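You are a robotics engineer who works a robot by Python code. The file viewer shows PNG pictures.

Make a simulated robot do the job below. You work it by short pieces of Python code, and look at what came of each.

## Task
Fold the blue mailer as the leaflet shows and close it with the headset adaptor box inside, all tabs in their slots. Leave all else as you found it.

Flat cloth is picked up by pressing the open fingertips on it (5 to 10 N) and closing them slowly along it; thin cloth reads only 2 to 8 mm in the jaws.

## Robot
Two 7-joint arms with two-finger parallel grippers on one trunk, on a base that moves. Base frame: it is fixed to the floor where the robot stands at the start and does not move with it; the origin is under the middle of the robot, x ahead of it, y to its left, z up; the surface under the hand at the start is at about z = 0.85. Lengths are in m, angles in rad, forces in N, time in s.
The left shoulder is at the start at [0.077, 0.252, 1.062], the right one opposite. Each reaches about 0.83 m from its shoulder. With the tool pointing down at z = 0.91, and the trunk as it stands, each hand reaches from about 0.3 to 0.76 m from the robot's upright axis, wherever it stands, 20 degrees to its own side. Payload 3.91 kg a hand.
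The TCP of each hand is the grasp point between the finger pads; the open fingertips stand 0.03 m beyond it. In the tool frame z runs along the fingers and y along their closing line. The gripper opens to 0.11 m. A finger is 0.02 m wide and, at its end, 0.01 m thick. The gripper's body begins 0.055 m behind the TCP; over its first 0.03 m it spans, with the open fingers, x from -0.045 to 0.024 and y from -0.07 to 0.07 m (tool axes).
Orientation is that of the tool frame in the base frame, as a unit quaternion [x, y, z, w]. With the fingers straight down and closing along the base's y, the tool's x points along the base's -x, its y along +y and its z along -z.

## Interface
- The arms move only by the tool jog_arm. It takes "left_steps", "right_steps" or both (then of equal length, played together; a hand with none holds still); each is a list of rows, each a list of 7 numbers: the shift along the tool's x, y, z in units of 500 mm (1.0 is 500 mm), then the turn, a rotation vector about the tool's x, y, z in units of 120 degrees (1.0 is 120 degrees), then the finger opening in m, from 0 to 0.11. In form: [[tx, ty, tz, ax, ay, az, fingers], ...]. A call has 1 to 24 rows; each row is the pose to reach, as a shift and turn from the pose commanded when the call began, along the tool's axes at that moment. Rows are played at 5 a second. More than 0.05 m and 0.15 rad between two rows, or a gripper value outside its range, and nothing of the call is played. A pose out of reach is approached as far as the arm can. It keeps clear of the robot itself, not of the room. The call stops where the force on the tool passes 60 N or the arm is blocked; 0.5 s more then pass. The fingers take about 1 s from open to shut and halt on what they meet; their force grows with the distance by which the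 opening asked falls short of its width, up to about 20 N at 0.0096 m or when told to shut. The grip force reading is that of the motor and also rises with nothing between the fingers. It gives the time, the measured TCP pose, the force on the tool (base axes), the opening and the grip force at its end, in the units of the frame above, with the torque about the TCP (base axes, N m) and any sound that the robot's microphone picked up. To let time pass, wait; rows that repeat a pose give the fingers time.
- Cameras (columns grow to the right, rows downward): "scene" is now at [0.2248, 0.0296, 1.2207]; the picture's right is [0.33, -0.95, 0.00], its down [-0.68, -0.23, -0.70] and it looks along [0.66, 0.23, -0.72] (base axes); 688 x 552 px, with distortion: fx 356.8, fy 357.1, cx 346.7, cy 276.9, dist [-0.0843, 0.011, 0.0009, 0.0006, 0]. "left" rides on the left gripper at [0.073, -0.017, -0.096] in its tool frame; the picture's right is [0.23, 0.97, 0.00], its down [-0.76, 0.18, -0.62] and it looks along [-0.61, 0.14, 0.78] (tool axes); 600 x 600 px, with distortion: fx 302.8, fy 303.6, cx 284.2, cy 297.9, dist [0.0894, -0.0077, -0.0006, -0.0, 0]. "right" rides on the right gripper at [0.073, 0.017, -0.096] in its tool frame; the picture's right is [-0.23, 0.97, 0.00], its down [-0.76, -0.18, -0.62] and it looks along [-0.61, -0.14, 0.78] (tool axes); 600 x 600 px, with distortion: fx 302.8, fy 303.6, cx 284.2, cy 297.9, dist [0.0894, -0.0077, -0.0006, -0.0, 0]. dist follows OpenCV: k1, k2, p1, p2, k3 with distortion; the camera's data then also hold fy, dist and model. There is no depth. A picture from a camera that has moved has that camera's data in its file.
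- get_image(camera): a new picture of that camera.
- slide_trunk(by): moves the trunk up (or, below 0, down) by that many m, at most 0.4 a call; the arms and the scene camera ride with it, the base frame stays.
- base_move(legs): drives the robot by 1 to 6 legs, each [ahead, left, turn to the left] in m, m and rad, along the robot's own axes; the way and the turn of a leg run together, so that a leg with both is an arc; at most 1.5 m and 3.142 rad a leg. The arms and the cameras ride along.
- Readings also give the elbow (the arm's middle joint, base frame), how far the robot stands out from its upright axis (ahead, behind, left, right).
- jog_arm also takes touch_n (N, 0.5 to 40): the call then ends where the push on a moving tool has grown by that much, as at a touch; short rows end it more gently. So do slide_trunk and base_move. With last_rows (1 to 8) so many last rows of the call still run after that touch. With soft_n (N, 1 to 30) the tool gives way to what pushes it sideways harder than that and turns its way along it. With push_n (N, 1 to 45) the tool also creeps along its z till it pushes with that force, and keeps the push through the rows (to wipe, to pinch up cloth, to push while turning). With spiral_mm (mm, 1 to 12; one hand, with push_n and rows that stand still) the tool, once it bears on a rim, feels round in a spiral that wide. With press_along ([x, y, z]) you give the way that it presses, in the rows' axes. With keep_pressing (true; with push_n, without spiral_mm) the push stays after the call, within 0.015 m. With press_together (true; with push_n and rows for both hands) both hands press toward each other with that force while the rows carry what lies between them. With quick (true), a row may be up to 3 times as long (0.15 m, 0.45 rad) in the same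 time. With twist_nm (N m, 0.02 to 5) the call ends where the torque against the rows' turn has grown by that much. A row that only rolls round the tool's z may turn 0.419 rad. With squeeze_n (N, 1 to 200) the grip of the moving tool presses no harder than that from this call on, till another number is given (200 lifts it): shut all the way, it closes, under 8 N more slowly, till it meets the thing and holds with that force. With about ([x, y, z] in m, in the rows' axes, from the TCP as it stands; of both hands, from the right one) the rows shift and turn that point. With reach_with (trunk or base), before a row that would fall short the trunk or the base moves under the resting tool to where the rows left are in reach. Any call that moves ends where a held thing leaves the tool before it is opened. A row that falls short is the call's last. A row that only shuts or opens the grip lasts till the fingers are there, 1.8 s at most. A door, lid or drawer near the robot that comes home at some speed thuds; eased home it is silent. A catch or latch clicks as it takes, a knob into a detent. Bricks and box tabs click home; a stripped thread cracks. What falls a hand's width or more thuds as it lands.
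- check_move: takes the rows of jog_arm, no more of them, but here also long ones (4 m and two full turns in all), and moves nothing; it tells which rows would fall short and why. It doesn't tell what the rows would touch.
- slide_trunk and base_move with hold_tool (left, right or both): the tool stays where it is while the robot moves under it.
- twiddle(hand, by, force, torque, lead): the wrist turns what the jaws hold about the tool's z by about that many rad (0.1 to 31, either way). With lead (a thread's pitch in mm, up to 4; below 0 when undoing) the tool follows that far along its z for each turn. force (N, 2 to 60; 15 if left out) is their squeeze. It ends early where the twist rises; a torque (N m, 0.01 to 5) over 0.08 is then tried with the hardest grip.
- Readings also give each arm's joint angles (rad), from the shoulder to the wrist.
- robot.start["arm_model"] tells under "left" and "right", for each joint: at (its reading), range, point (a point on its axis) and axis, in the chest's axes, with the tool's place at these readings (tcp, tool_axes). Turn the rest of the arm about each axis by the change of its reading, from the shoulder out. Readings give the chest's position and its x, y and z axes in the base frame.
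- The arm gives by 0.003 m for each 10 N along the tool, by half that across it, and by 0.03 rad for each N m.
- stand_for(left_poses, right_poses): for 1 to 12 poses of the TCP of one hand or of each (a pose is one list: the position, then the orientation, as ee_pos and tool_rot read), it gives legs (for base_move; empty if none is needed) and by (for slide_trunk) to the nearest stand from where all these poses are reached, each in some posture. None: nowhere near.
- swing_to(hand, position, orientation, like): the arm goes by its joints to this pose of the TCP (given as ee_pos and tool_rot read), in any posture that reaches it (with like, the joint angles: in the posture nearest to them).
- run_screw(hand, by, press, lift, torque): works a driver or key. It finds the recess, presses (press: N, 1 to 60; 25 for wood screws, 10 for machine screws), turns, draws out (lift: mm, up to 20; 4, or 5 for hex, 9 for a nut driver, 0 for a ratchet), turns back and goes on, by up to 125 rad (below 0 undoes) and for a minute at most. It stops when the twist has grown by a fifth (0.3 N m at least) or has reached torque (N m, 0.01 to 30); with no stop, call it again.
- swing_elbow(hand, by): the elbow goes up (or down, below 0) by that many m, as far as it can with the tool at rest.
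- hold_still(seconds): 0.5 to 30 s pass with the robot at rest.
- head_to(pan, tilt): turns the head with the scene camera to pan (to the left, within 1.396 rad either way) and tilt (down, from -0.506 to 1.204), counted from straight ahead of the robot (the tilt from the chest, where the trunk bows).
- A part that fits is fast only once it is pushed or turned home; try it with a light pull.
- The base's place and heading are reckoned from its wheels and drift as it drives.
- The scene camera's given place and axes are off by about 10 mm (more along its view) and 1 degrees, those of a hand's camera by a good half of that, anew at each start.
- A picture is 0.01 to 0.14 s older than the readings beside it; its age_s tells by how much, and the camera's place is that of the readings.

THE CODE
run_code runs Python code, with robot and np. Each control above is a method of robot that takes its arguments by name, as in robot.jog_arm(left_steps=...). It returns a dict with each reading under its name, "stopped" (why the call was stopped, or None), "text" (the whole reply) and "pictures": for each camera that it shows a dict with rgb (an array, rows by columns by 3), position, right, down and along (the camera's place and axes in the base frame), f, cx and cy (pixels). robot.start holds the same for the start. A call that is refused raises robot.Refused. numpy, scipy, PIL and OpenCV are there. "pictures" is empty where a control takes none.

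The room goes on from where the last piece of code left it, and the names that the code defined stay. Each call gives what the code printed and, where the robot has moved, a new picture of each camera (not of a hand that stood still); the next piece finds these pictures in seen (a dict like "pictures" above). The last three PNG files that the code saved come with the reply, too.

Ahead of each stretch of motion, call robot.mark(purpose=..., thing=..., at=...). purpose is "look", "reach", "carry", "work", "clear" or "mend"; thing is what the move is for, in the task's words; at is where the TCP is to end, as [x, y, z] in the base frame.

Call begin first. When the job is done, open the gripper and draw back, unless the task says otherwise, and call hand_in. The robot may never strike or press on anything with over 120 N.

Request:
begin()

```text
The code runs in /workdir/runs/start0.
time_s: 0.0
left_ee_pos: [0.4385, 0.2358, 1.0531]
left_tool_rot: [-0.001, 1.0, 0.001, 0.0]
left_wrist_force: [-0.5, -0.2, -0.8]
left_ft_torque: [-0.01, 0.01, 0.04]
left_opening: 0.1099
left_finger_force: 0.2
left_joint angles: [2.255, 0.845, -1.141, 1.969, 1.869, -2.011, 1.211]
left_elbow: [0.3152, 0.4813, 1.0996]
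right_ee_pos: [0.4204, -0.1018, 1.002]
right_tool_rot: [0.0, 1.0, -0.001, 0.0]
right_wrist_force: [-0.5, -0.6, -0.1]
right_ft_torque: [-0.01, 0.04, -0.01]
right_opening: 0.1099
right_finger_force: 0.2
right_joint angles: [2.075, 0.463, -1.084, 2.0, -1.421, 2.011, -1.583]
right_elbow: [0.386, -0.3747, 1.0592]
trunk travel left (down, up): [-0.325, 0.189]
robot x, y, heading: [0.0035, -0.0003, -0.002]
stands out: [0.487, 0.311, 0.558, 0.449]
chest position: [0.06, 0.0005, 1.073]
chest axes: [[0.8457, 0.0, -0.5337], [0.0, 1.0, 0.0], [0.5337, 0.0, 0.8457]]
head pan, tilt: [0.332, 0.801]
at 0 s; pictures: scene, right, left
```

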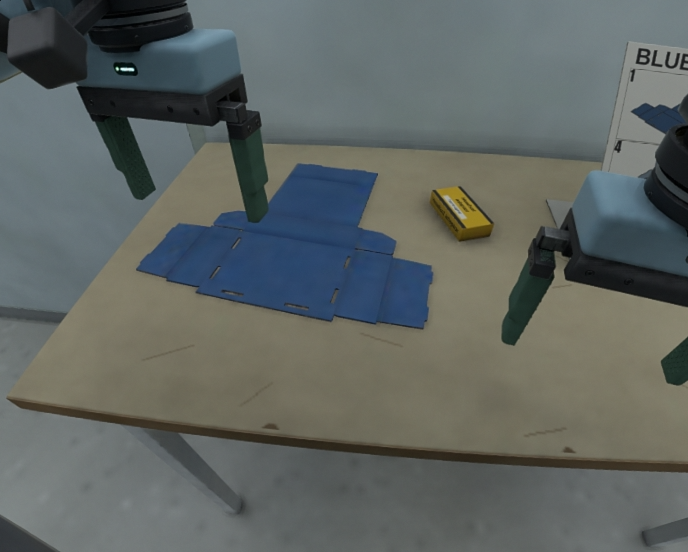

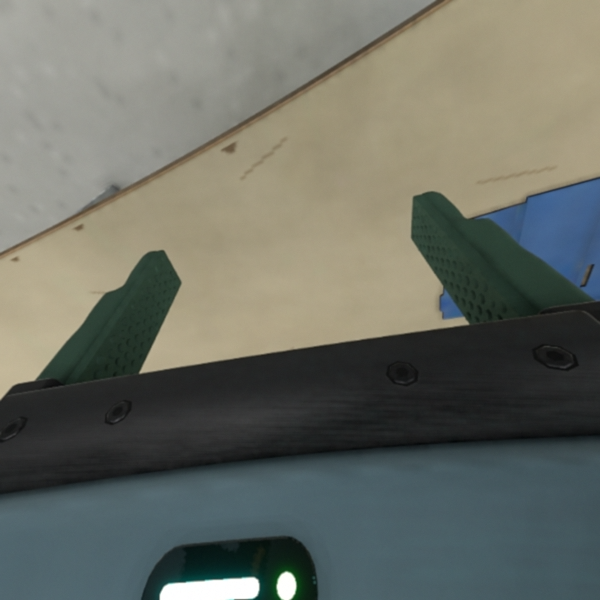

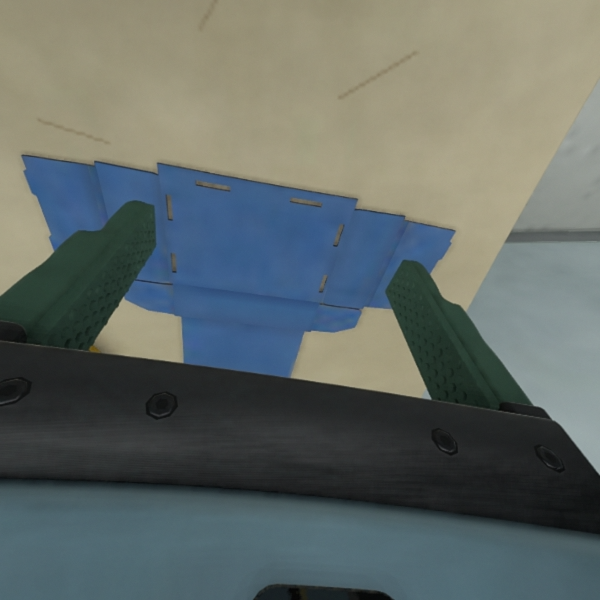

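```python
import json
print([k for k in dir(robot) if not k.startswith('_')])
s=robot.start
for k,v in s.items():
    if k=='pictures':
        for c,p in v.items():
            print(c,{kk:(vv if kk!='rgb' else vv.shape) for kk,vv in p.items()})
    else: print(k,v)
```

```text
['Refused', 'start']
stopped None
text time_s: 0.0
left_ee_pos: [0.4385, 0.2358, 1.0531]
left_tool_rot: [-0.001, 1.0, 0.001, 0.0]
left_wrist_force: [-0.5, -0.2, -0.8]
left_ft_torque: [-0.01, 0.01, 0.04]
left_opening: 0.1099
left_finger_force: 0.2
left_joint angles: [2.255, 0.845, -1.141, 1.969, 1.869, -2.011, 1.211]
left_elbow: [0.3152, 0.4813, 1.0996]
right_ee_pos: [0.4204, -0.1018, 1.002]
right_tool_rot: [0.0, 1.0, -0.001, 0.0]
right_wrist_force: [-0.5, -0.6, -0.1]
right_ft_torque: [-0.01, 0.04, -0.01]
right_opening: 0.1099
right_finger_force: 0.2
right_joint angles: [2.075, 0.463, -1.084, 2.0, -1.421, 2.011, -1.583]
right_elbow: [0.386, -0.3747, 1.0592]
trunk travel left (down, up): [-0.325, 0.189]
robot x, y, heading: [0.0035, -0.0003, -0.002]
stands out: [0.487, 0.311, 0.558, 0.449]
chest position: [0.06, 0.0005, 1.073]
chest axes: [[0.8457, 0.0, -0.5337], [0.0, 1.0, 0.0], [0.5337, 0.0, 0.8457]]
head pan, tilt: [0.332, 0.801]
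time_s 0.0
left_ee_pos [0.4385, 0.2358, 1.0531]
left_tool_rot [-0.001, 1.0, 0.001, 0.0]
left_wrist_force [-0.5, -0.2, -0.8]
left_ft_torque [-0.01, 0.01, 0.04]
left_opening 0.1099
left_finger_force 0.2
left_joint angles [2.255, 0.845, -1.141, 1.969, 1.869, -2.011, 1.211]
left_elbow [0.3152, 0.4813, 1.0996]
right_ee_pos [0.4204, -0.1018, 1.002]
right_tool_rot [0.0, 1.0, -0.001, 0.0]
right_wrist_force [-0.5, -0.6, -0.1]
right_ft_torque [-0.01, 0.04, -0.01]
right_opening 0.1099
right_finger_force 0.2
right_joint angles [2.075, 0.463, -1.084, 2.0, -1.421, 2.011, -1.583]
right_elbow [0.386, -0.3747, 1.0592]
trunk travel left (down, up) [-0.325, 0.189]
robot x, y, heading [0.0035, -0.0003, -0.002]
stands out [0.487, 0.311, 0.558, 0.449]
chest position [0.06, 0.0005, 1.073]
chest axes [[0.8457, 0.0, -0.5337], [0.0, 1.0, 0.0], [0.5337, 0.0, 0.8457]]
head pan, tilt [0.332, 0.801]
scene {'position': array([0.2248, 0.0296, 1.2207]), 'right': array([ 0.3256, -0.9455,  0.    ]), 'down': array([-0.6792, -0.2339, -0.6957]), 'along': array([ 0.6578,  0.2265, -0.7183]), 'f': 356.8, 'cx': 346.7, 'cy': 276.9, 'fy': 357.1, 'dist': array([-0.0843,  0.011 ,  0.0009,  0.0006,  0.    ]), 'model': 'radial', 'age_s': 0.091, 'rgb': (552, 688, 3)}
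right {'position': array([ 0.3467, -0.0847,  1.0982]), 'right': array([ 2.282e-01,  9.737e-01, -8.000e-04]), 'down': array([ 0.7611, -0.1779,  0.6238]), 'along': array([ 0.6072, -0.1428, -0.7815]), 'f': 302.8, 'cx': 284.2, 'cy': 297.9, 'fy': 303.6, 'dist': array([ 0.0894, -0.0077, -0.0006, -0.    ,  0.    ]), 'model': 'radial', 'age_s': 0.106, 'rgb': (600, 600, 3)}
left {'position': array([0.366 , 0.2187, 1.148 ]), 'right': array([-2.295e-01,  9.734e-01,  1.000e-04]), 'down': array([0.7618, 0.1795, 0.6224]), 'along': array([ 0.6058,  0.1428, -0.7827]), 'f': 302.8, 'cx': 284.2, 'cy': 297.9, 'fy': 303.6, 'dist': array([ 0.0894, -0.0077, -0.0006, -0.    ,  0.    ]), 'model': 'radial', 'age_s': 0.085, 'rgb': (600, 600, 3)}
arm_model {'left': {'at': [2.25584, 0.84439, -1.14214, 1.96873, 1.86977, -2.0101, 1.21073], 'range': [[-1.15192, 2.96706], [-0.40143, 2.56563], [-2.56563, 2.56563], [0.03491, 2.51327], [-2.86234, 2.86234], [-2.00713, 2.00713], [-3.00197, 3.00197]], 'point': [[0.02, 0.182, 0.0], [0.02, 0.252, 0.0], [0.0714, 0.3266, 0.042], [0.1991, 0.4826, 0.1624], [0.2207, 0.4131, 0.2349], [0.2298, 0.2362, 0.3457], [0.2592, 0.2362, 0.2992]], 'axis': [[0.0, -1.0, 0.0], [-0.6326, 0.0, 0.7744], [-0.5144, -0.7475, -0.4202], [0.816, -0.2761, -0.5078], [-0.0437, 0.8466, -0.5304], [-0.7912, -0.3535, -0.499], [-0.5335, 0.0001, 0.8458]], 'slides': [False, False, False, False, False, False, False], 'tcp': [0.3312, 0.2362, 0.185], 'tool_axes': [[-0.8458, -0.0013, -0.5335], [-0.001, 1.0, -0.0008], [0.5335, -0.0001, -0.8458]]}, 'right': {'at': [2.07467, 0.46269, -1.08437, 1.99997, -1.42, 2.00992, -1.58389], 'range': [[-1.15192, 2.96706], [-0.40143, 2.56563], [-2.56563, 2.56563], [0.03491, 2.51327], [-2.86234, 2.86234], [-2.00713, 2.00713], [-3.00197, 3.00197]], 'point': [[0.02, -0.182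, 0.0], [0.02, -0.252, 0.0], [0.0982, -0.2966, 0.0431], [0.2844, -0.3768, 0.1618], [0.2859, -0.2902, 0.217], [0.2406, -0.1011, 0.2934], [0.2699, -0.1011, 0.2469]], 'axis': [[0.0, -1.0, 0.0], [0.4828, 0.0, -0.8757], [0.7836, -0.4464, 0.4321], [-0.6096, -0.4183, 0.6734], [-0.2171, 0.9051, 0.3657], [-0.8454, 0.013, -0.534], [0.5341, -0.0001, -0.8454]], 'slides': [False, False, False, False, False, False, False], 'tcp': [0.342, -0.1011, 0.1328], 'tool_axes': [[-0.8454, -0.0001, -0.5341], [0.0, 1.0, -0.0001], [0.5341, -0.0001, -0.8454]]}}
at 0 s; pictures: none, as the robot has not moved
```

```python
from PIL import Image
import cv2
P0=robot.start['pictures']
Image.fromarray(P0['scene']['rgb']).resize((688*2,552*2),Image.LANCZOS).save('s0.png')
robot.mark(purpose="look",thing="leaflet",at=[0.42,-0.10,1.0])
r=robot.head_to(pan=-0.25,tilt=0.5)
print(r['text'])
```

```text
time_s: 1.4
left_ee_pos: [0.4385, 0.2358, 1.0531]
left_tool_rot: [-0.001, 1.0, 0.001, 0.0]
left_wrist_force: [0.1, 0.2, 0.3]
left_ft_torque: [0.03, 0.0, 0.02]
left_opening: 0.1099
left_finger_force: 0.1
left_joint angles: [2.255, 0.845, -1.141, 1.969, 1.869, -2.011, 1.211]
left_elbow: [0.3152, 0.4813, 1.0996]
right_ee_pos: [0.4204, -0.1018, 1.002]
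right_tool_rot: [0.0, 1.0, -0.001, 0.0]
right_wrist_force: [0.1, 0.3, -0.9]
right_ft_torque: [-0.01, 0.02, 0.07]
right_opening: 0.1099
right_finger_force: 0.0
right_joint angles: [2.075, 0.463, -1.084, 2.0, -1.421, 2.011, -1.585]
right_elbow: [0.386, -0.3747, 1.0592]
trunk travel left (down, up): [-0.325, 0.189]
robot x, y, heading: [0.0035, -0.0003, -0.002]
stands out: [0.487, 0.311, 0.558, 0.449]
chest position: [0.06, 0.0005, 1.073]
chest axes: [[0.8457, 0.0, -0.5336], [0.0, 1.0, 0.0], [0.5336, 0.0, 0.8457]]
head pan, tilt: [-0.248, 0.499]
at 1 s; pictures: scene, s0.png
```

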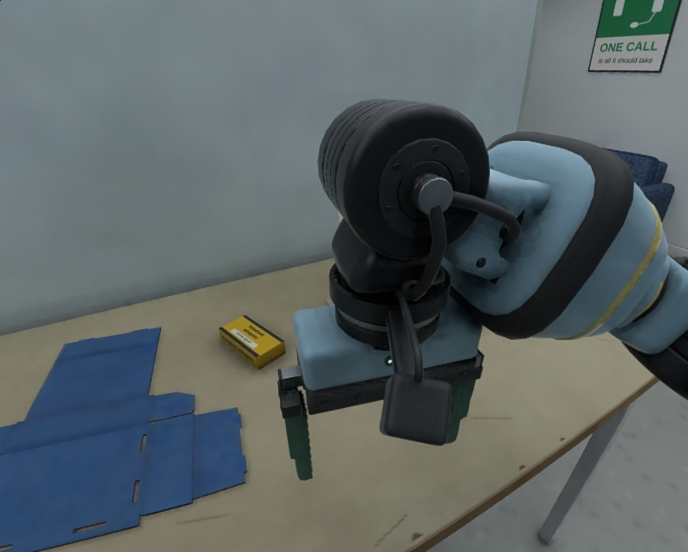

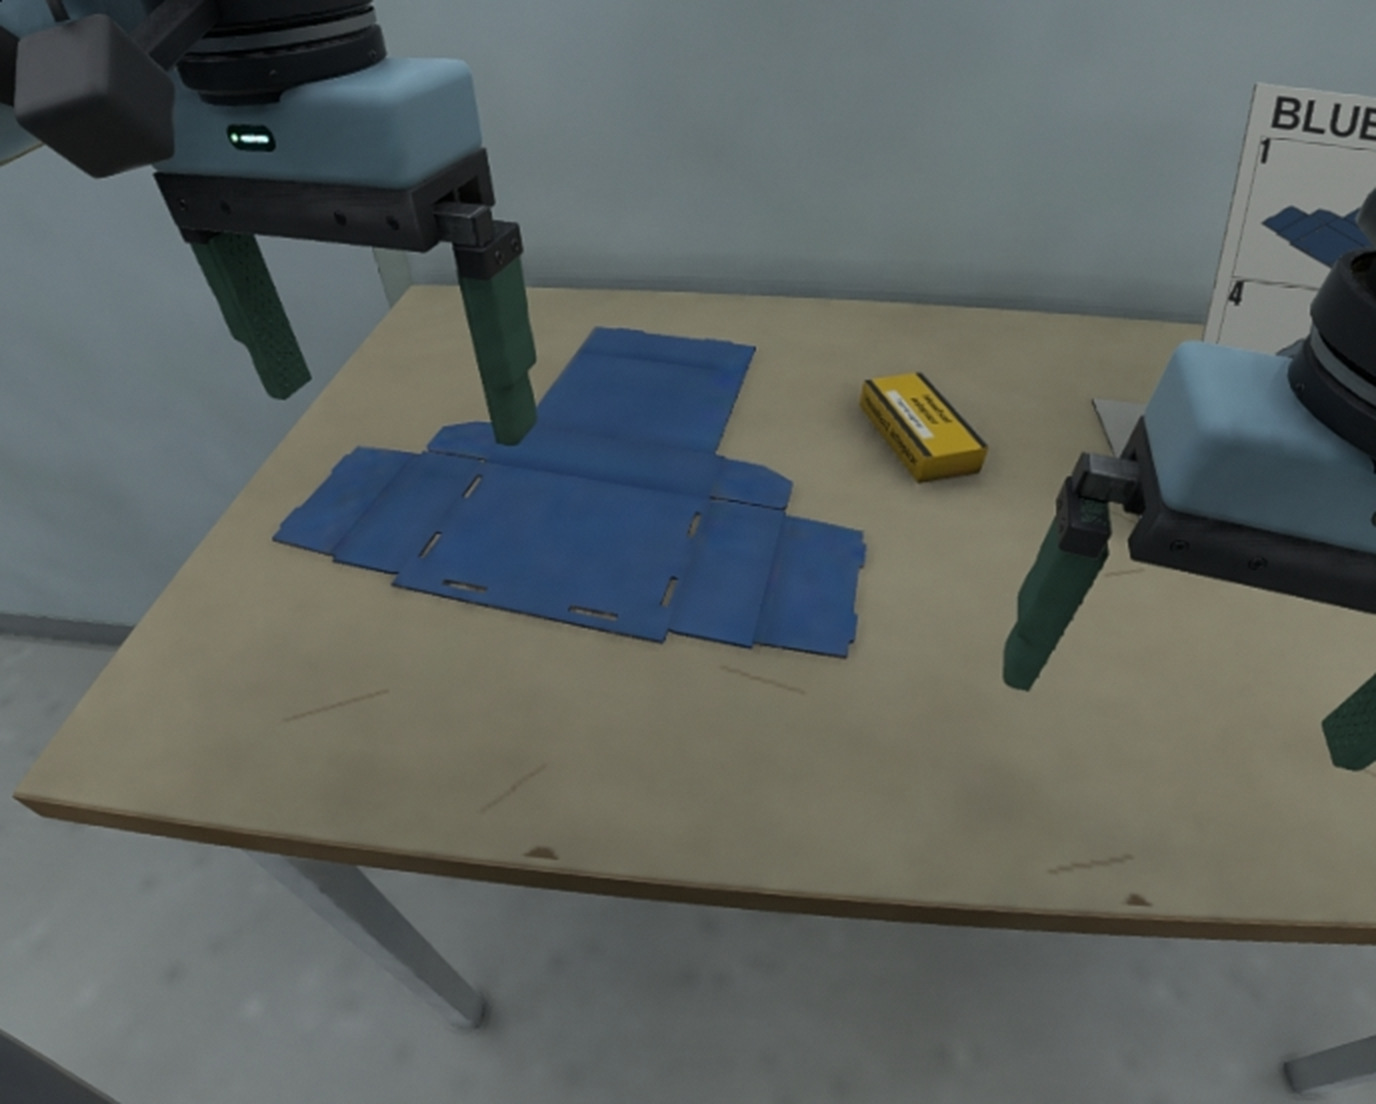

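```python
from scipy.spatial.transform import Rotation as Rot
np.set_printoptions(precision=4,suppress=True,linewidth=150)
def Kof(p): return np.array([[p['f'],0,p['cx']],[0,p['fy'],p['cy']],[0,0,1]])
def Rof(p): return np.stack([p['right'],p['down'],p['along']],1)
def ray(p,u,v):
    n=cv2.undistortPointsIter(np.array([[[u,v]]],float),Kof(p),np.array(p['dist']),None,None,(3,50,1e-9))[0,0]
    d=Rof(p)@np.array([n[0],n[1],1.]); return d/np.linalg.norm(d)
def onz(p,u,v,z=0.85):
    d=ray(p,u,v); o=np.array(p['position']); return o+d*(z-o[2])/d[2]
def proj(p,X):
    X=np.atleast_2d(np.array(X,float)); c=(X-p['position'])@Rof(p)
    uv,_=cv2.projectPoints(c,np.zeros(3),np.zeros(3),Kof(p),np.array(p['dist'])); return uv[:,0]
def ortho(p,x0,x1,y0,y1,z=0.85,res=0.0005):
    xs=np.arange(x1,x0,-res); ys=np.arange(y1,y0,-res)
    X,Y=np.meshgrid(xs,ys,indexing='ij')
    uv=proj(p,np.stack([X.ravel(),Y.ravel(),np.full(X.size,z)],1)).reshape(X.shape+(2,)).astype(np.float32)
    return cv2.remap(p['rgb'],uv[...,0],uv[...,1],cv2.INTER_CUBIC)
def crop(p,u0,v0,u1,v1,s=4,name='c.png'):
    im=Image.fromarray(p['rgb'][v0:v1,u0:u1]).resize(((u1-u0)*s,(v1-v0)*s),Image.BICUBIC); im.save(name)
S0=P0['scene']; L0=P0['left']; R0=P0['right']; S1=seen['scene']
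for n,(u,v) in dict(tNL=(8,398),tFL=(206,143),tF=(600,161),tN=(680,461),leafbase=(546,200),box=(460,240),baseNL=(197,292),baseNR=(332,320),lidFL=(298,164),lidFR=(378,173),LN=(137,270),RN=(423,328)).items():
    print(n,onz(S0,u,v))
Image.fromarray(ortho(S0,0.3,0.95,-0.15,0.65,res=0.0007)).save('o.png')
```

```text
tNL [0.2504 0.4565 0.85  ]
tFL [0.8734 0.6059 0.85  ]
tF [ 1.1013 -0.2801  0.85  ]
tN [ 0.4272 -0.2633  0.85  ]
leafbase [ 0.8802 -0.1453  0.85  ]
box [ 0.7031 -0.0003  0.85  ]
baseNL [0.4676 0.3366 0.85  ]
baseNR [0.4846 0.1392 0.85  ]
lidFL [0.8453 0.3524 0.85  ]
lidFR [0.8635 0.1821 0.85  ]
LN [0.4744 0.4531 0.85  ]
RN [0.5102 0.0249 0.85  ]
at 1 s; pictures: o.png
```

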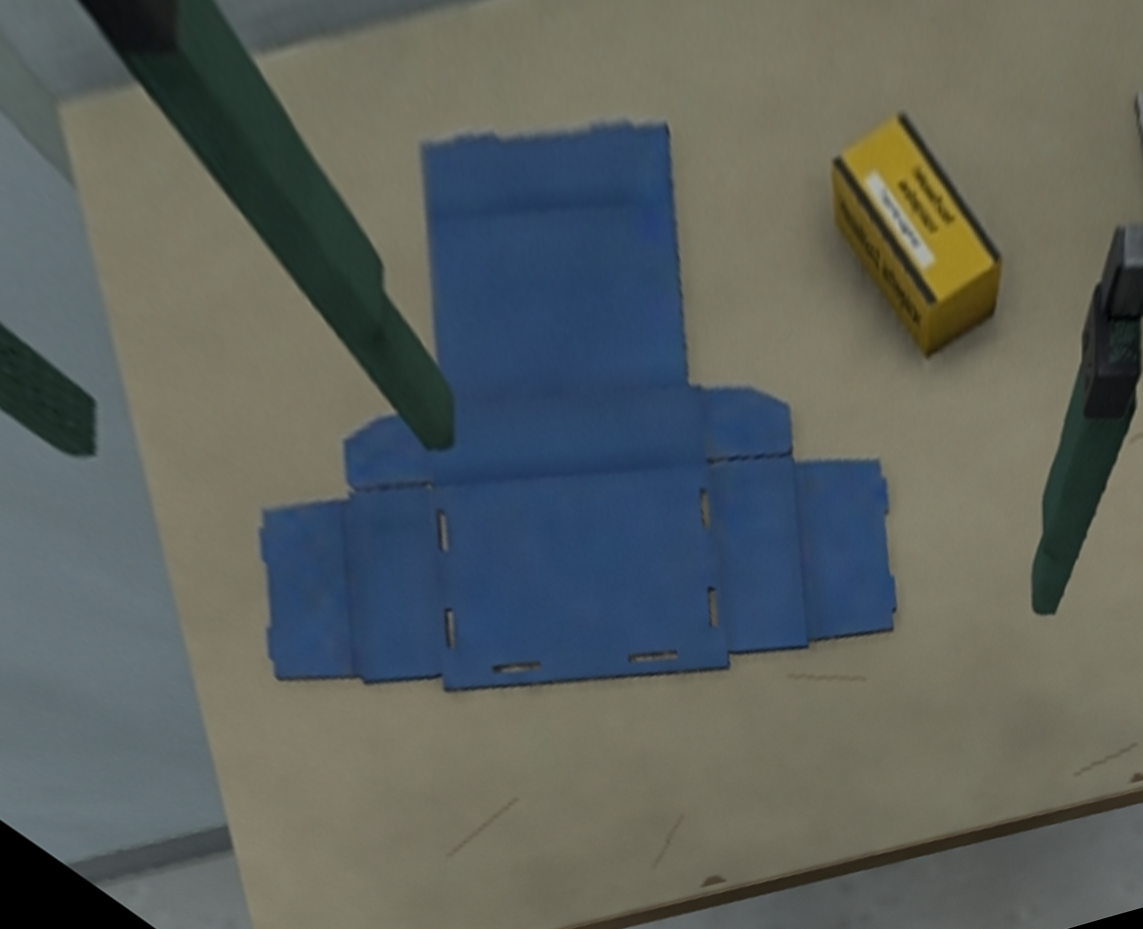

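```python
from scipy.spatial.transform import Slerp
ST={'r':r}
CMD={}
def meas(h,r=None):
    r=r or ST['r']; return np.array(r[h+'_ee_pos']),Rot.from_quat(r[h+'_tool_rot'])
def sync(h=None):
    for k in ([h] if h else ['left','right']): CMD[k]=meas(k)
sync()
GR={'left':0.11,'right':0.11}
def rows_of(h,poses):
    p0,R0_=CMD[h]; out=[]
    for p,R,g in poses:
        t=R0_.inv().apply(np.array(p)-p0)/0.5; a=(R0_.inv()*R).as_rotvec()/np.radians(120)
        out.append([float(x) for x in (*t,*a,g)])
    return out
def seg(a,b,step=0.03,astep=0.12,n=None):
    (p0,Ra,g0),(p1,Rb,g1)=a,b
    p0=np.array(p0,float);p1=np.array(p1,float)
    if n is None: n=max(1,int(np.ceil(np.linalg.norm(p1-p0)/step-1e-6)),int(np.ceil((Ra.inv()*Rb).magnitude()/astep-1e-6)))
    sl=Slerp([0,1],Rot.concatenate([Ra,Rb]))
    return [(p0+(p1-p0)*t,sl(t),g0+(g1-g0)*t) for t in np.arange(1,n+1)/n]
def cur(h): return (CMD[h][0].copy(),CMD[h][1],GR[h])
def path(h,wps,step=0.03,astep=0.12,start=None):
    a=start or cur(h); out=[]
    for w in wps:
        out+=seg(a,w,step,astep); a=w
    return out
def brief(r,hs=('left','right')):
    for h in hs:
        p,R=meas(h,r); 
        print(h,'p',p,'err mm',np.round((p-CMD[h][0])*1000,1),'aerr',np.round((R*CMD[h][1].inv()).as_rotvec(),3),'F',r[h+'_wrist_force'],'T',r[h+'_ft_torque'],'open',r[h+'_opening'],'gf',r[h+'_finger_force'])
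    ex=[l for l in r['text'].split('\n') if not l.startswith(('left_','right_','time_s','trunk travel','robot x','stands out','chest','head pan'))]
    print('  t',r['time_s'],'stopped',r['stopped'],ex)
def play(left=None,right=None,quiet=False,**kw):
    P={'left':left,'right':right}; hs=[h for h in P if P[h]]
    n=max(len(P[h]) for h in hs)
    for h in hs: P[h]=list(P[h])+[P[h][-1]]*(n-len(P[h]))
    nch=int(np.ceil(n/24)); sz=int(np.ceil(n/nch))
    for i in range(0,n,sz):
        args={h+'_steps':rows_of(h,P[h][i:i+sz]) for h in hs}
        r=robot.jog_arm(**args,**kw); ST['r']=r
        for h in hs:
            p,R,g=P[h][i:i+sz][-1]; CMD[h]=(np.array(p,float),R); GR[h]=g
        if not quiet or r['stopped']: brief(r,hs)
        if r['stopped']:
            for h in hs: sync(h)
            break
    return r
DOWN=Rot.from_quat([0,1,0,0])
robot.mark(purpose="look",thing="leaflet",at=[0.40,-0.25,0.98])
r=play(right=path('right',[([0.40,-0.25,0.98],DOWN,0.11)]))
print(r['text'])
S2=robot.get_image(camera='scene')['pictures']['scene']
crop(S2,290,150,530,350,5)
```

```text
right p [ 0.3986 -0.2502  0.9802] err mm [-1.4 -0.2  0.2] aerr [ 0.    -0.002  0.002] F [0.6, -0.8, -0.5] T [-0.04, 0.03, -0.01] open 0.1099 gf 0.1
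  t 3.0 stopped None ["right joints allow a turn about the tool's z of: [4.887, -1.047]"]
time_s: 3.0
left_ee_pos: [0.4385, 0.2359, 1.0531]
left_tool_rot: [-0.001, 1.0, 0.001, 0.0]
left_wrist_force: [-0.1, 1.1, -0.4]
left_ft_torque: [0.01, -0.03, -0.01]
left_opening: 0.1099
left_finger_force: 0.0
left_joint angles: [2.258, 0.843, -1.141, 1.967, 1.871, -2.012, 1.211]
left_elbow: [0.3164, 0.4819, 1.1024]
right_ee_pos: [0.3986, -0.2502, 0.9802]
right_tool_rot: [-0.001, 1.0, 0.0, 0.001]
right_wrist_force: [0.6, -0.8, -0.5]
right_ft_torque: [-0.04, 0.03, -0.01]
right_opening: 0.1099
right_finger_force: 0.1
right_joint angles: [2.25, 1.021, -1.325, 2.22, -1.311, 1.803, -1.906]
right_elbow: [0.2752, -0.5213, 1.0909]
right joints allow a turn about the tool's z of: [4.887, -1.047]
trunk travel left (down, up): [-0.325, 0.189]
robot x, y, heading: [0.0035, -0.0003, -0.002]
stands out: [0.487, 0.312, 0.557, 0.589]
chest position: [0.0616, 0.0012, 1.0724]
chest axes: [[0.8451, 0.0, -0.5346], [-0.0001, 1.0, 0.0], [0.5346, 0.0, 0.8451]]
head pan, tilt: [-0.25, 0.499]
at 3 s; pictures: scene, right, c.png
```

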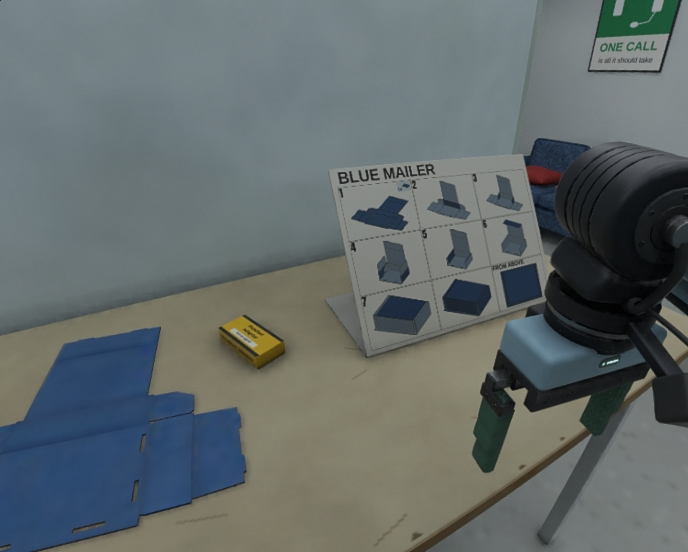

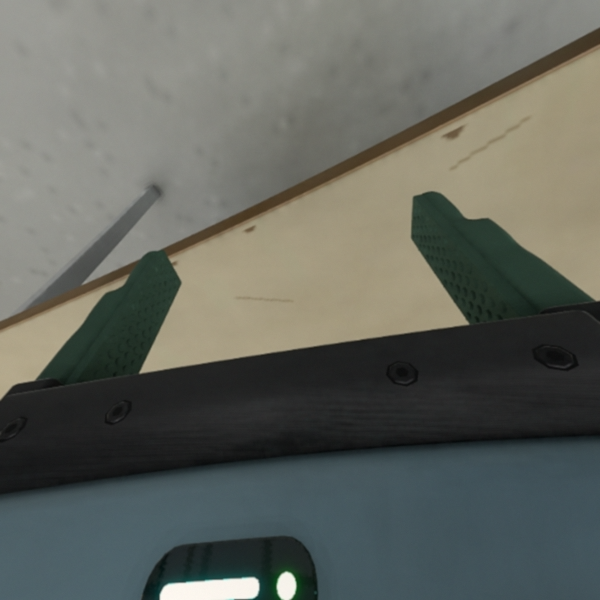

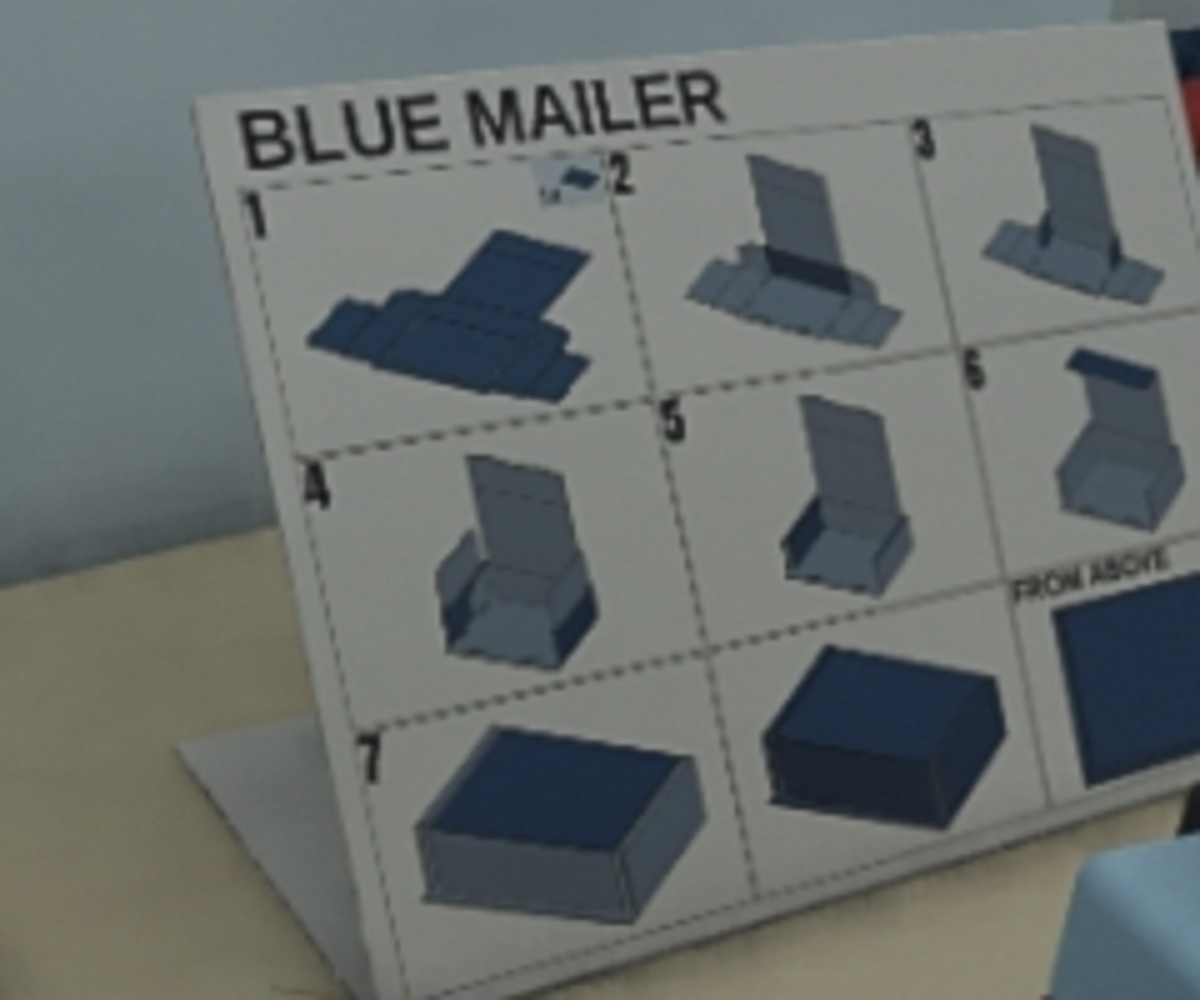

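```python
def avg(cam,n=6):
    ps=[robot.get_image(camera=cam)['pictures'][cam] for _ in range(n)]
    p=dict(ps[-1]); p['rgb']=np.clip(np.mean([q['rgb'].astype(float) for q in ps],0)+0.5,0,255).astype(np.uint8); return p
S2=avg('scene',8)
src=np.float32([[329,169],[523,154],[548,301],[367,356]]); dst=np.float32([[0,0],[1500,0],[1500,1100],[0,1100]])
H=cv2.getPerspectiveTransform(src,dst)
w=cv2.warpPerspective(S2['rgb'],H,(1500,1100),flags=cv2.INTER_LANCZOS4)
w=np.clip((w.astype(float)-10)*1.9,0,255).astype(np.uint8)
Image.fromarray(w).save('leaf.png')
robot.mark(purpose="look",thing="blue mailer",at=[0.40,-0.25,0.98])
r=robot.head_to(pan=0.45,tilt=0.80); ST['r']=r
S3=avg('scene',8); L3=avg('left',6)
crop(S3,130,130,560,360,3,'c.png')
```

```text
at 4 s; pictures: scene, leaf.png, c.png
```

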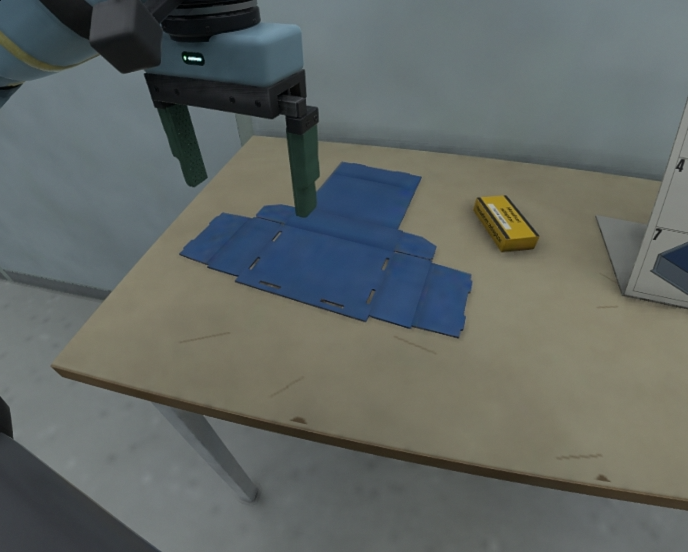

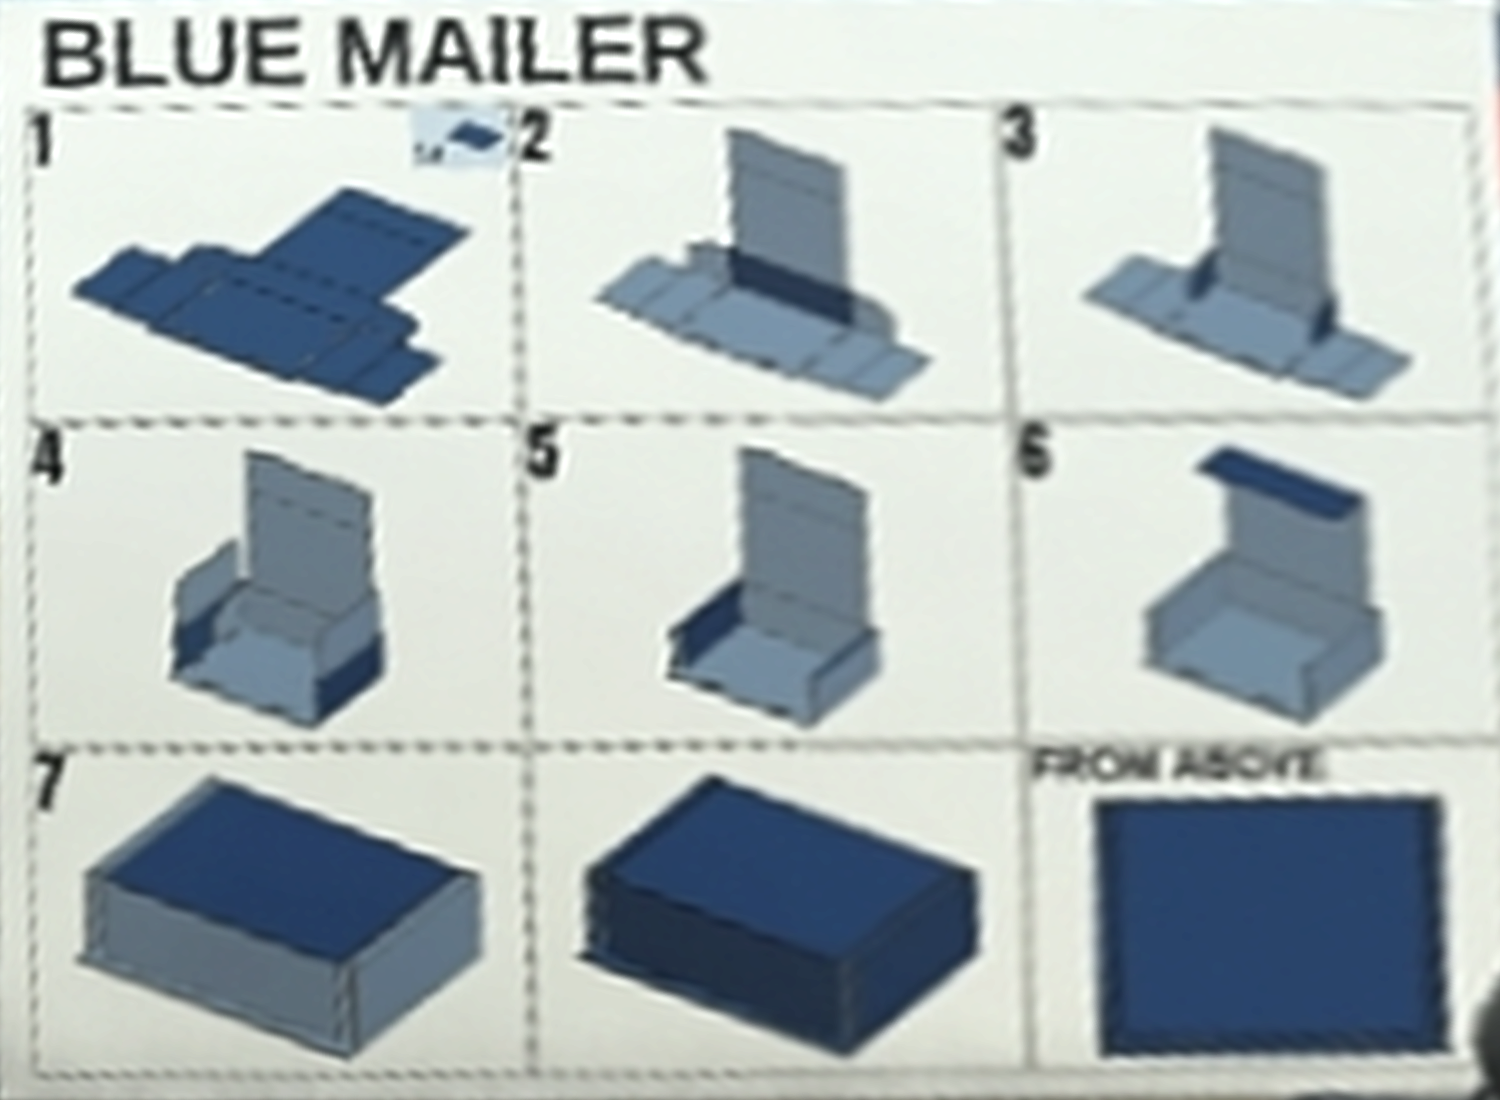

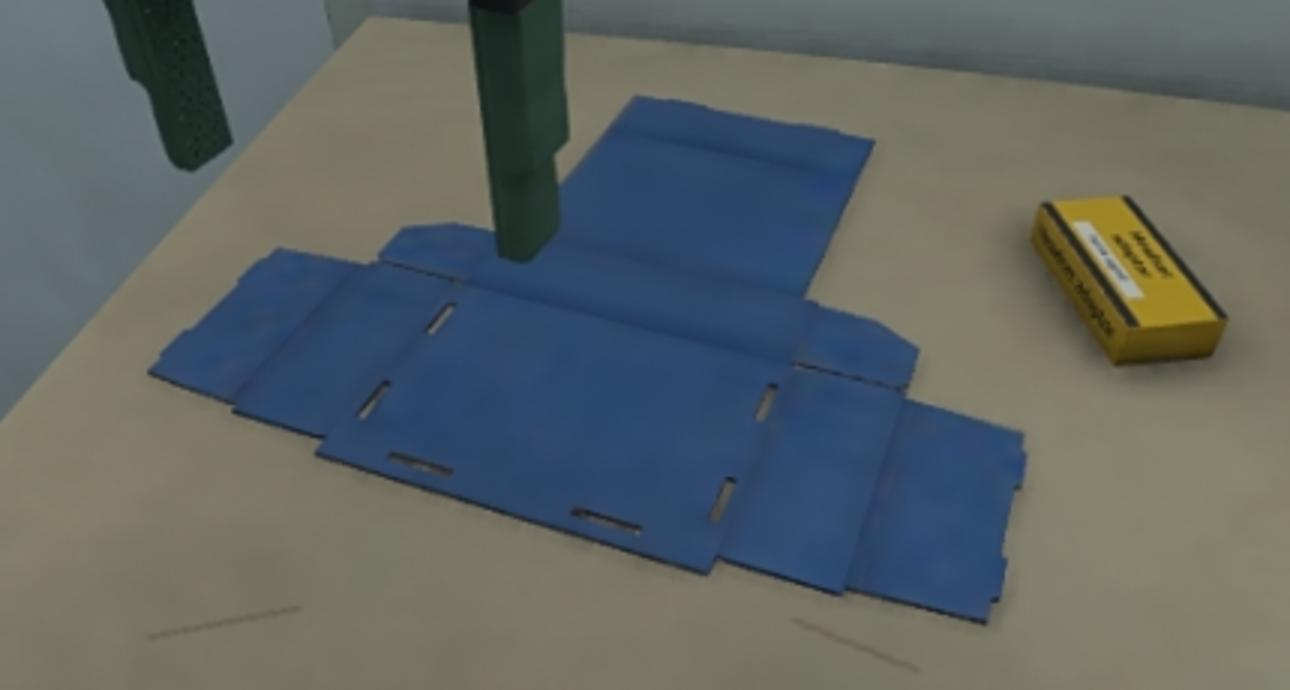

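```python
def gcrop(p,u0,v0,u1,v1,s=5,name='c.png',grid=20,gain=1.5,pts=None,lines=None):
    im=cv2.resize(p['rgb'][v0:v1,u0:u1],None,fx=s,fy=s,interpolation=cv2.INTER_CUBIC)
    im=np.ascontiguousarray(np.clip(im.astype(float)*gain,0,255).astype(np.uint8))
    f=lambda u,v:(int(round((u-u0+0.5)*s-0.5)),int(round((v-v0+0.5)*s-0.5)))
    if grid:
        for u in range((u0//grid+1)*grid,u1,grid):
            x=f(u,0)[0]; cv2.line(im,(x,0),(x,10),(255,0,0),1); cv2.putText(im,str(u),(x-14,24),0,0.45,(255,0,0),1)
        for v in range((v0//grid+1)*grid,v1,grid):
            y=f(0,v)[1]; cv2.line(im,(0,y),(10,y),(255,0,0),1); cv2.putText(im,str(v),(12,y+5),0,0.45,(255,0,0),1)
    if pts is not None:
        for u,v in proj(p,pts): cv2.drawMarker(im,f(u,v),(255,0,0),cv2.MARKER_CROSS,10,1)
    if lines is not None:
        for L in lines:
            L=np.array(L,float); Q=np.concatenate([np.linspace(L[i],L[i+1],8) for i in range(len(L)-1)])
            uv=proj(p,Q); cv2.polylines(im,[np.array([f(*q) for q in uv],np.int32)],False,(255,60,0),1,cv2.LINE_AA)
    Image.fromarray(im).save(name)
gcrop(L3,0,130,250,390,6,'a.png')
gcrop(L3,230,160,480,400,6,'b.png')
```

```text
at 4 s; pictures: a.png, b.png
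```

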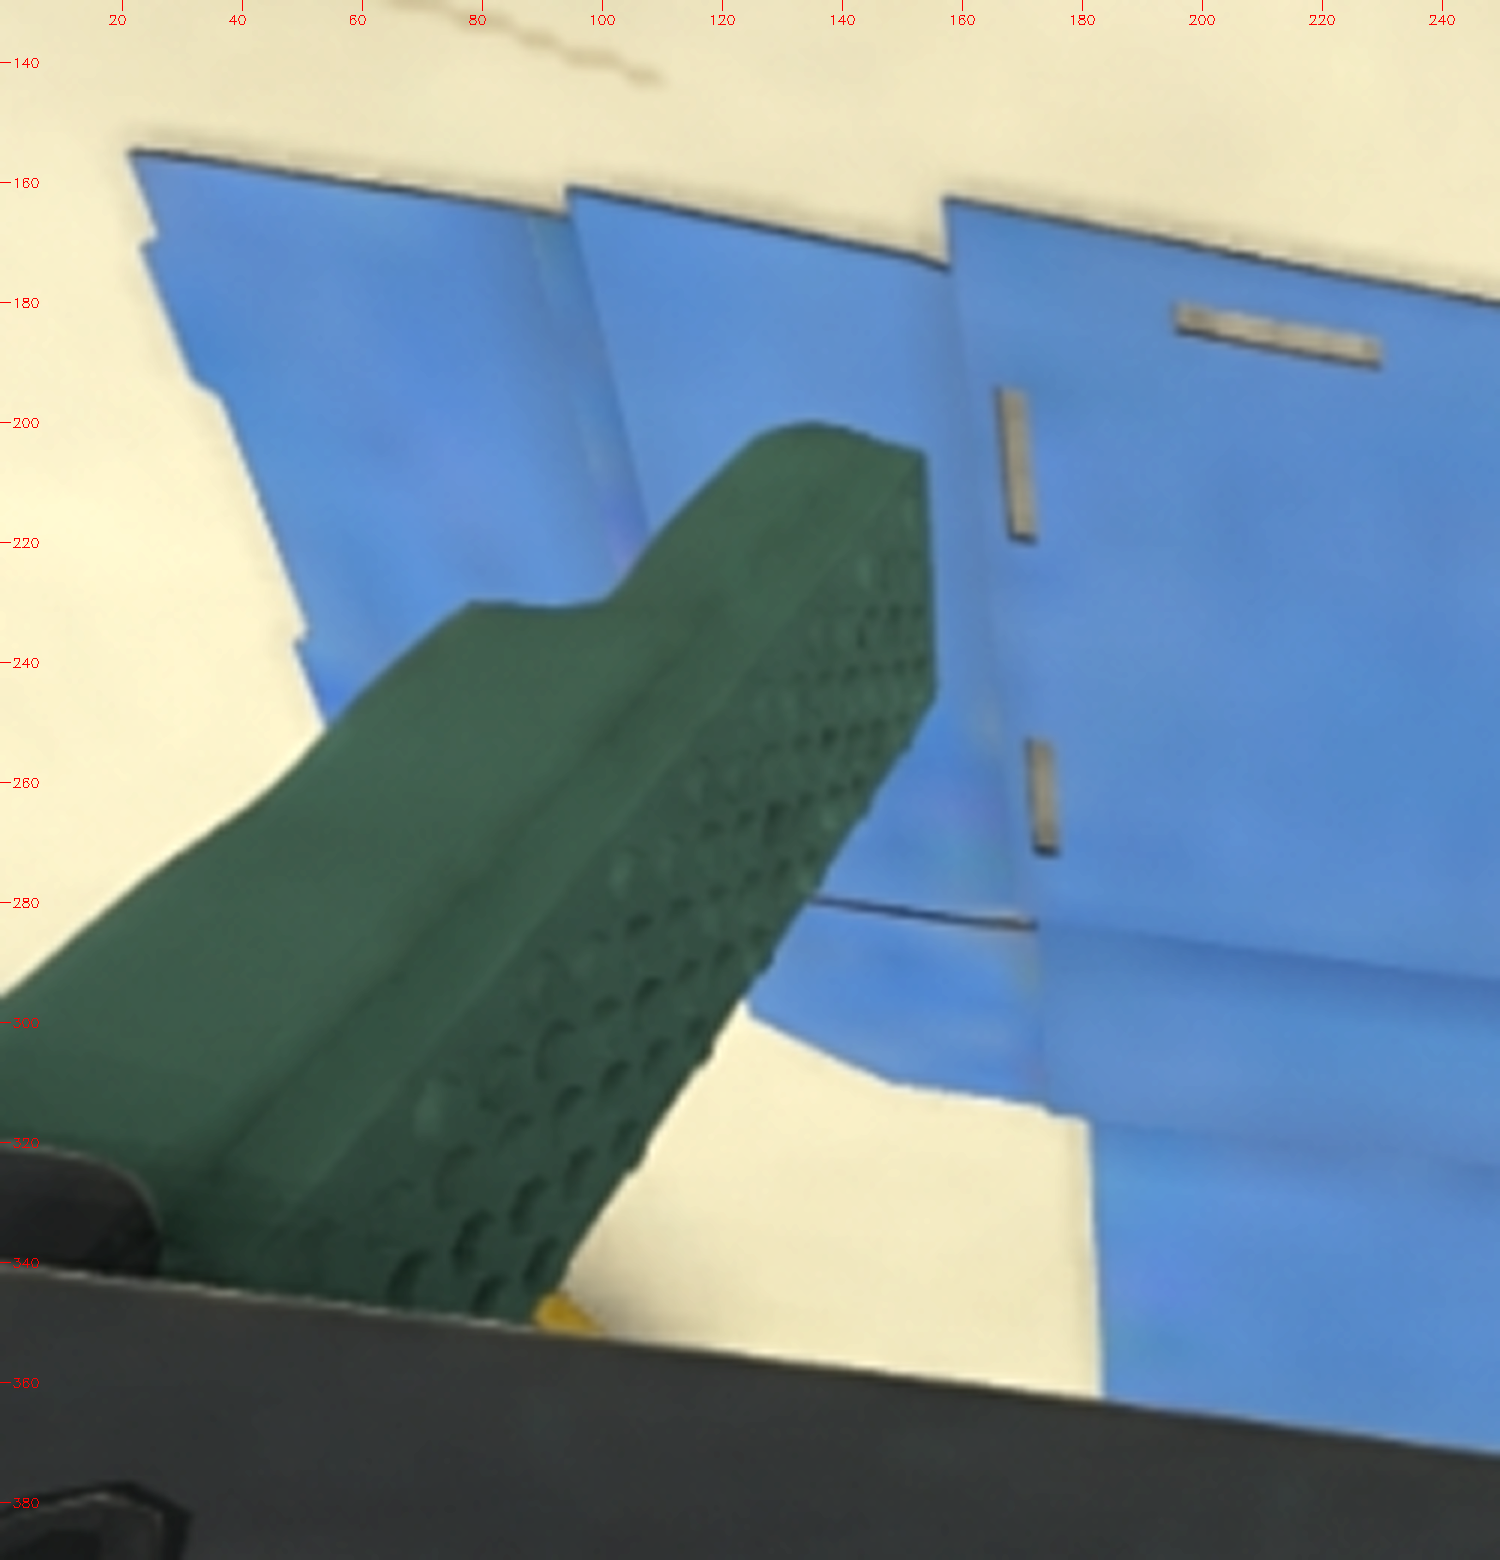

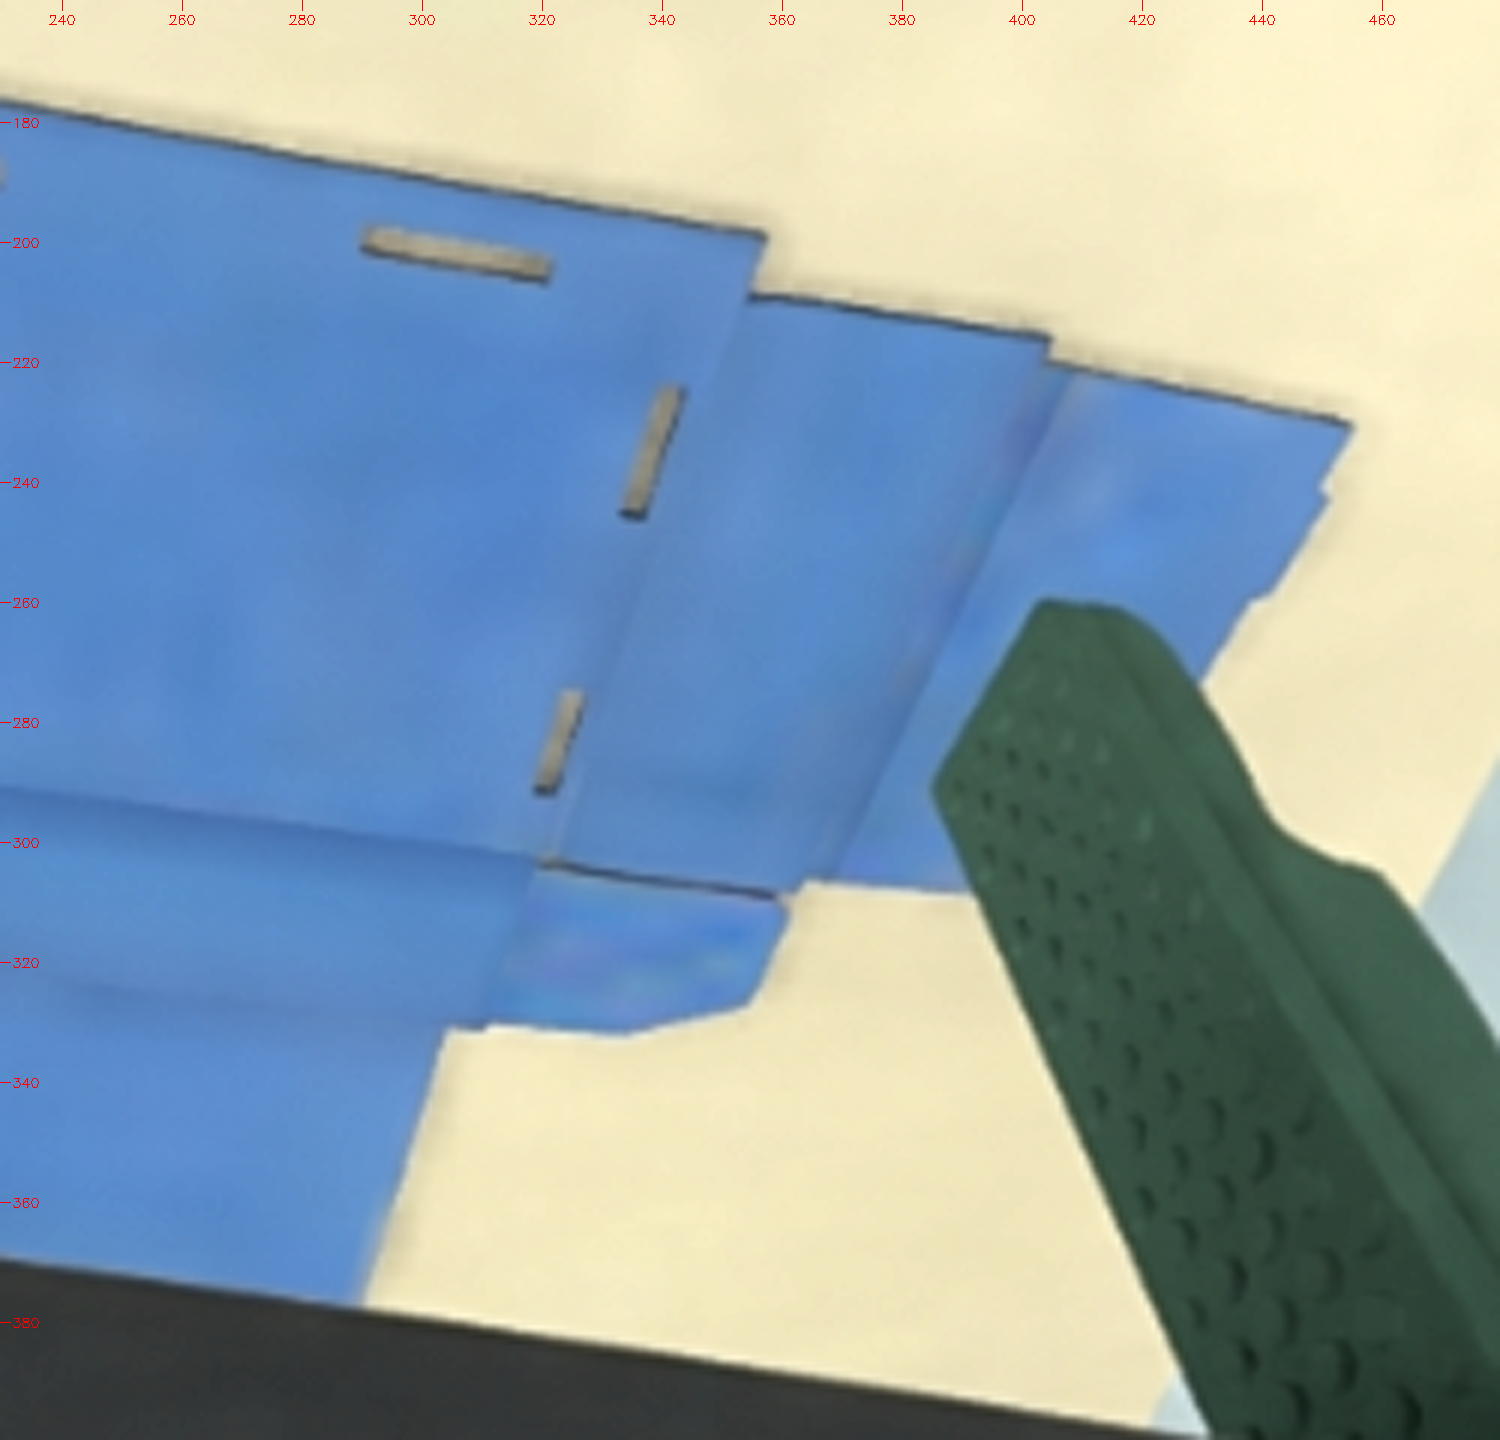

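```python
gcrop(S3,170,150,350,310,8,'a.png')
gcrop(S3,310,160,490,345,8,'b.png')
```

```text
at 4 s; pictures: a.png, b.png
```

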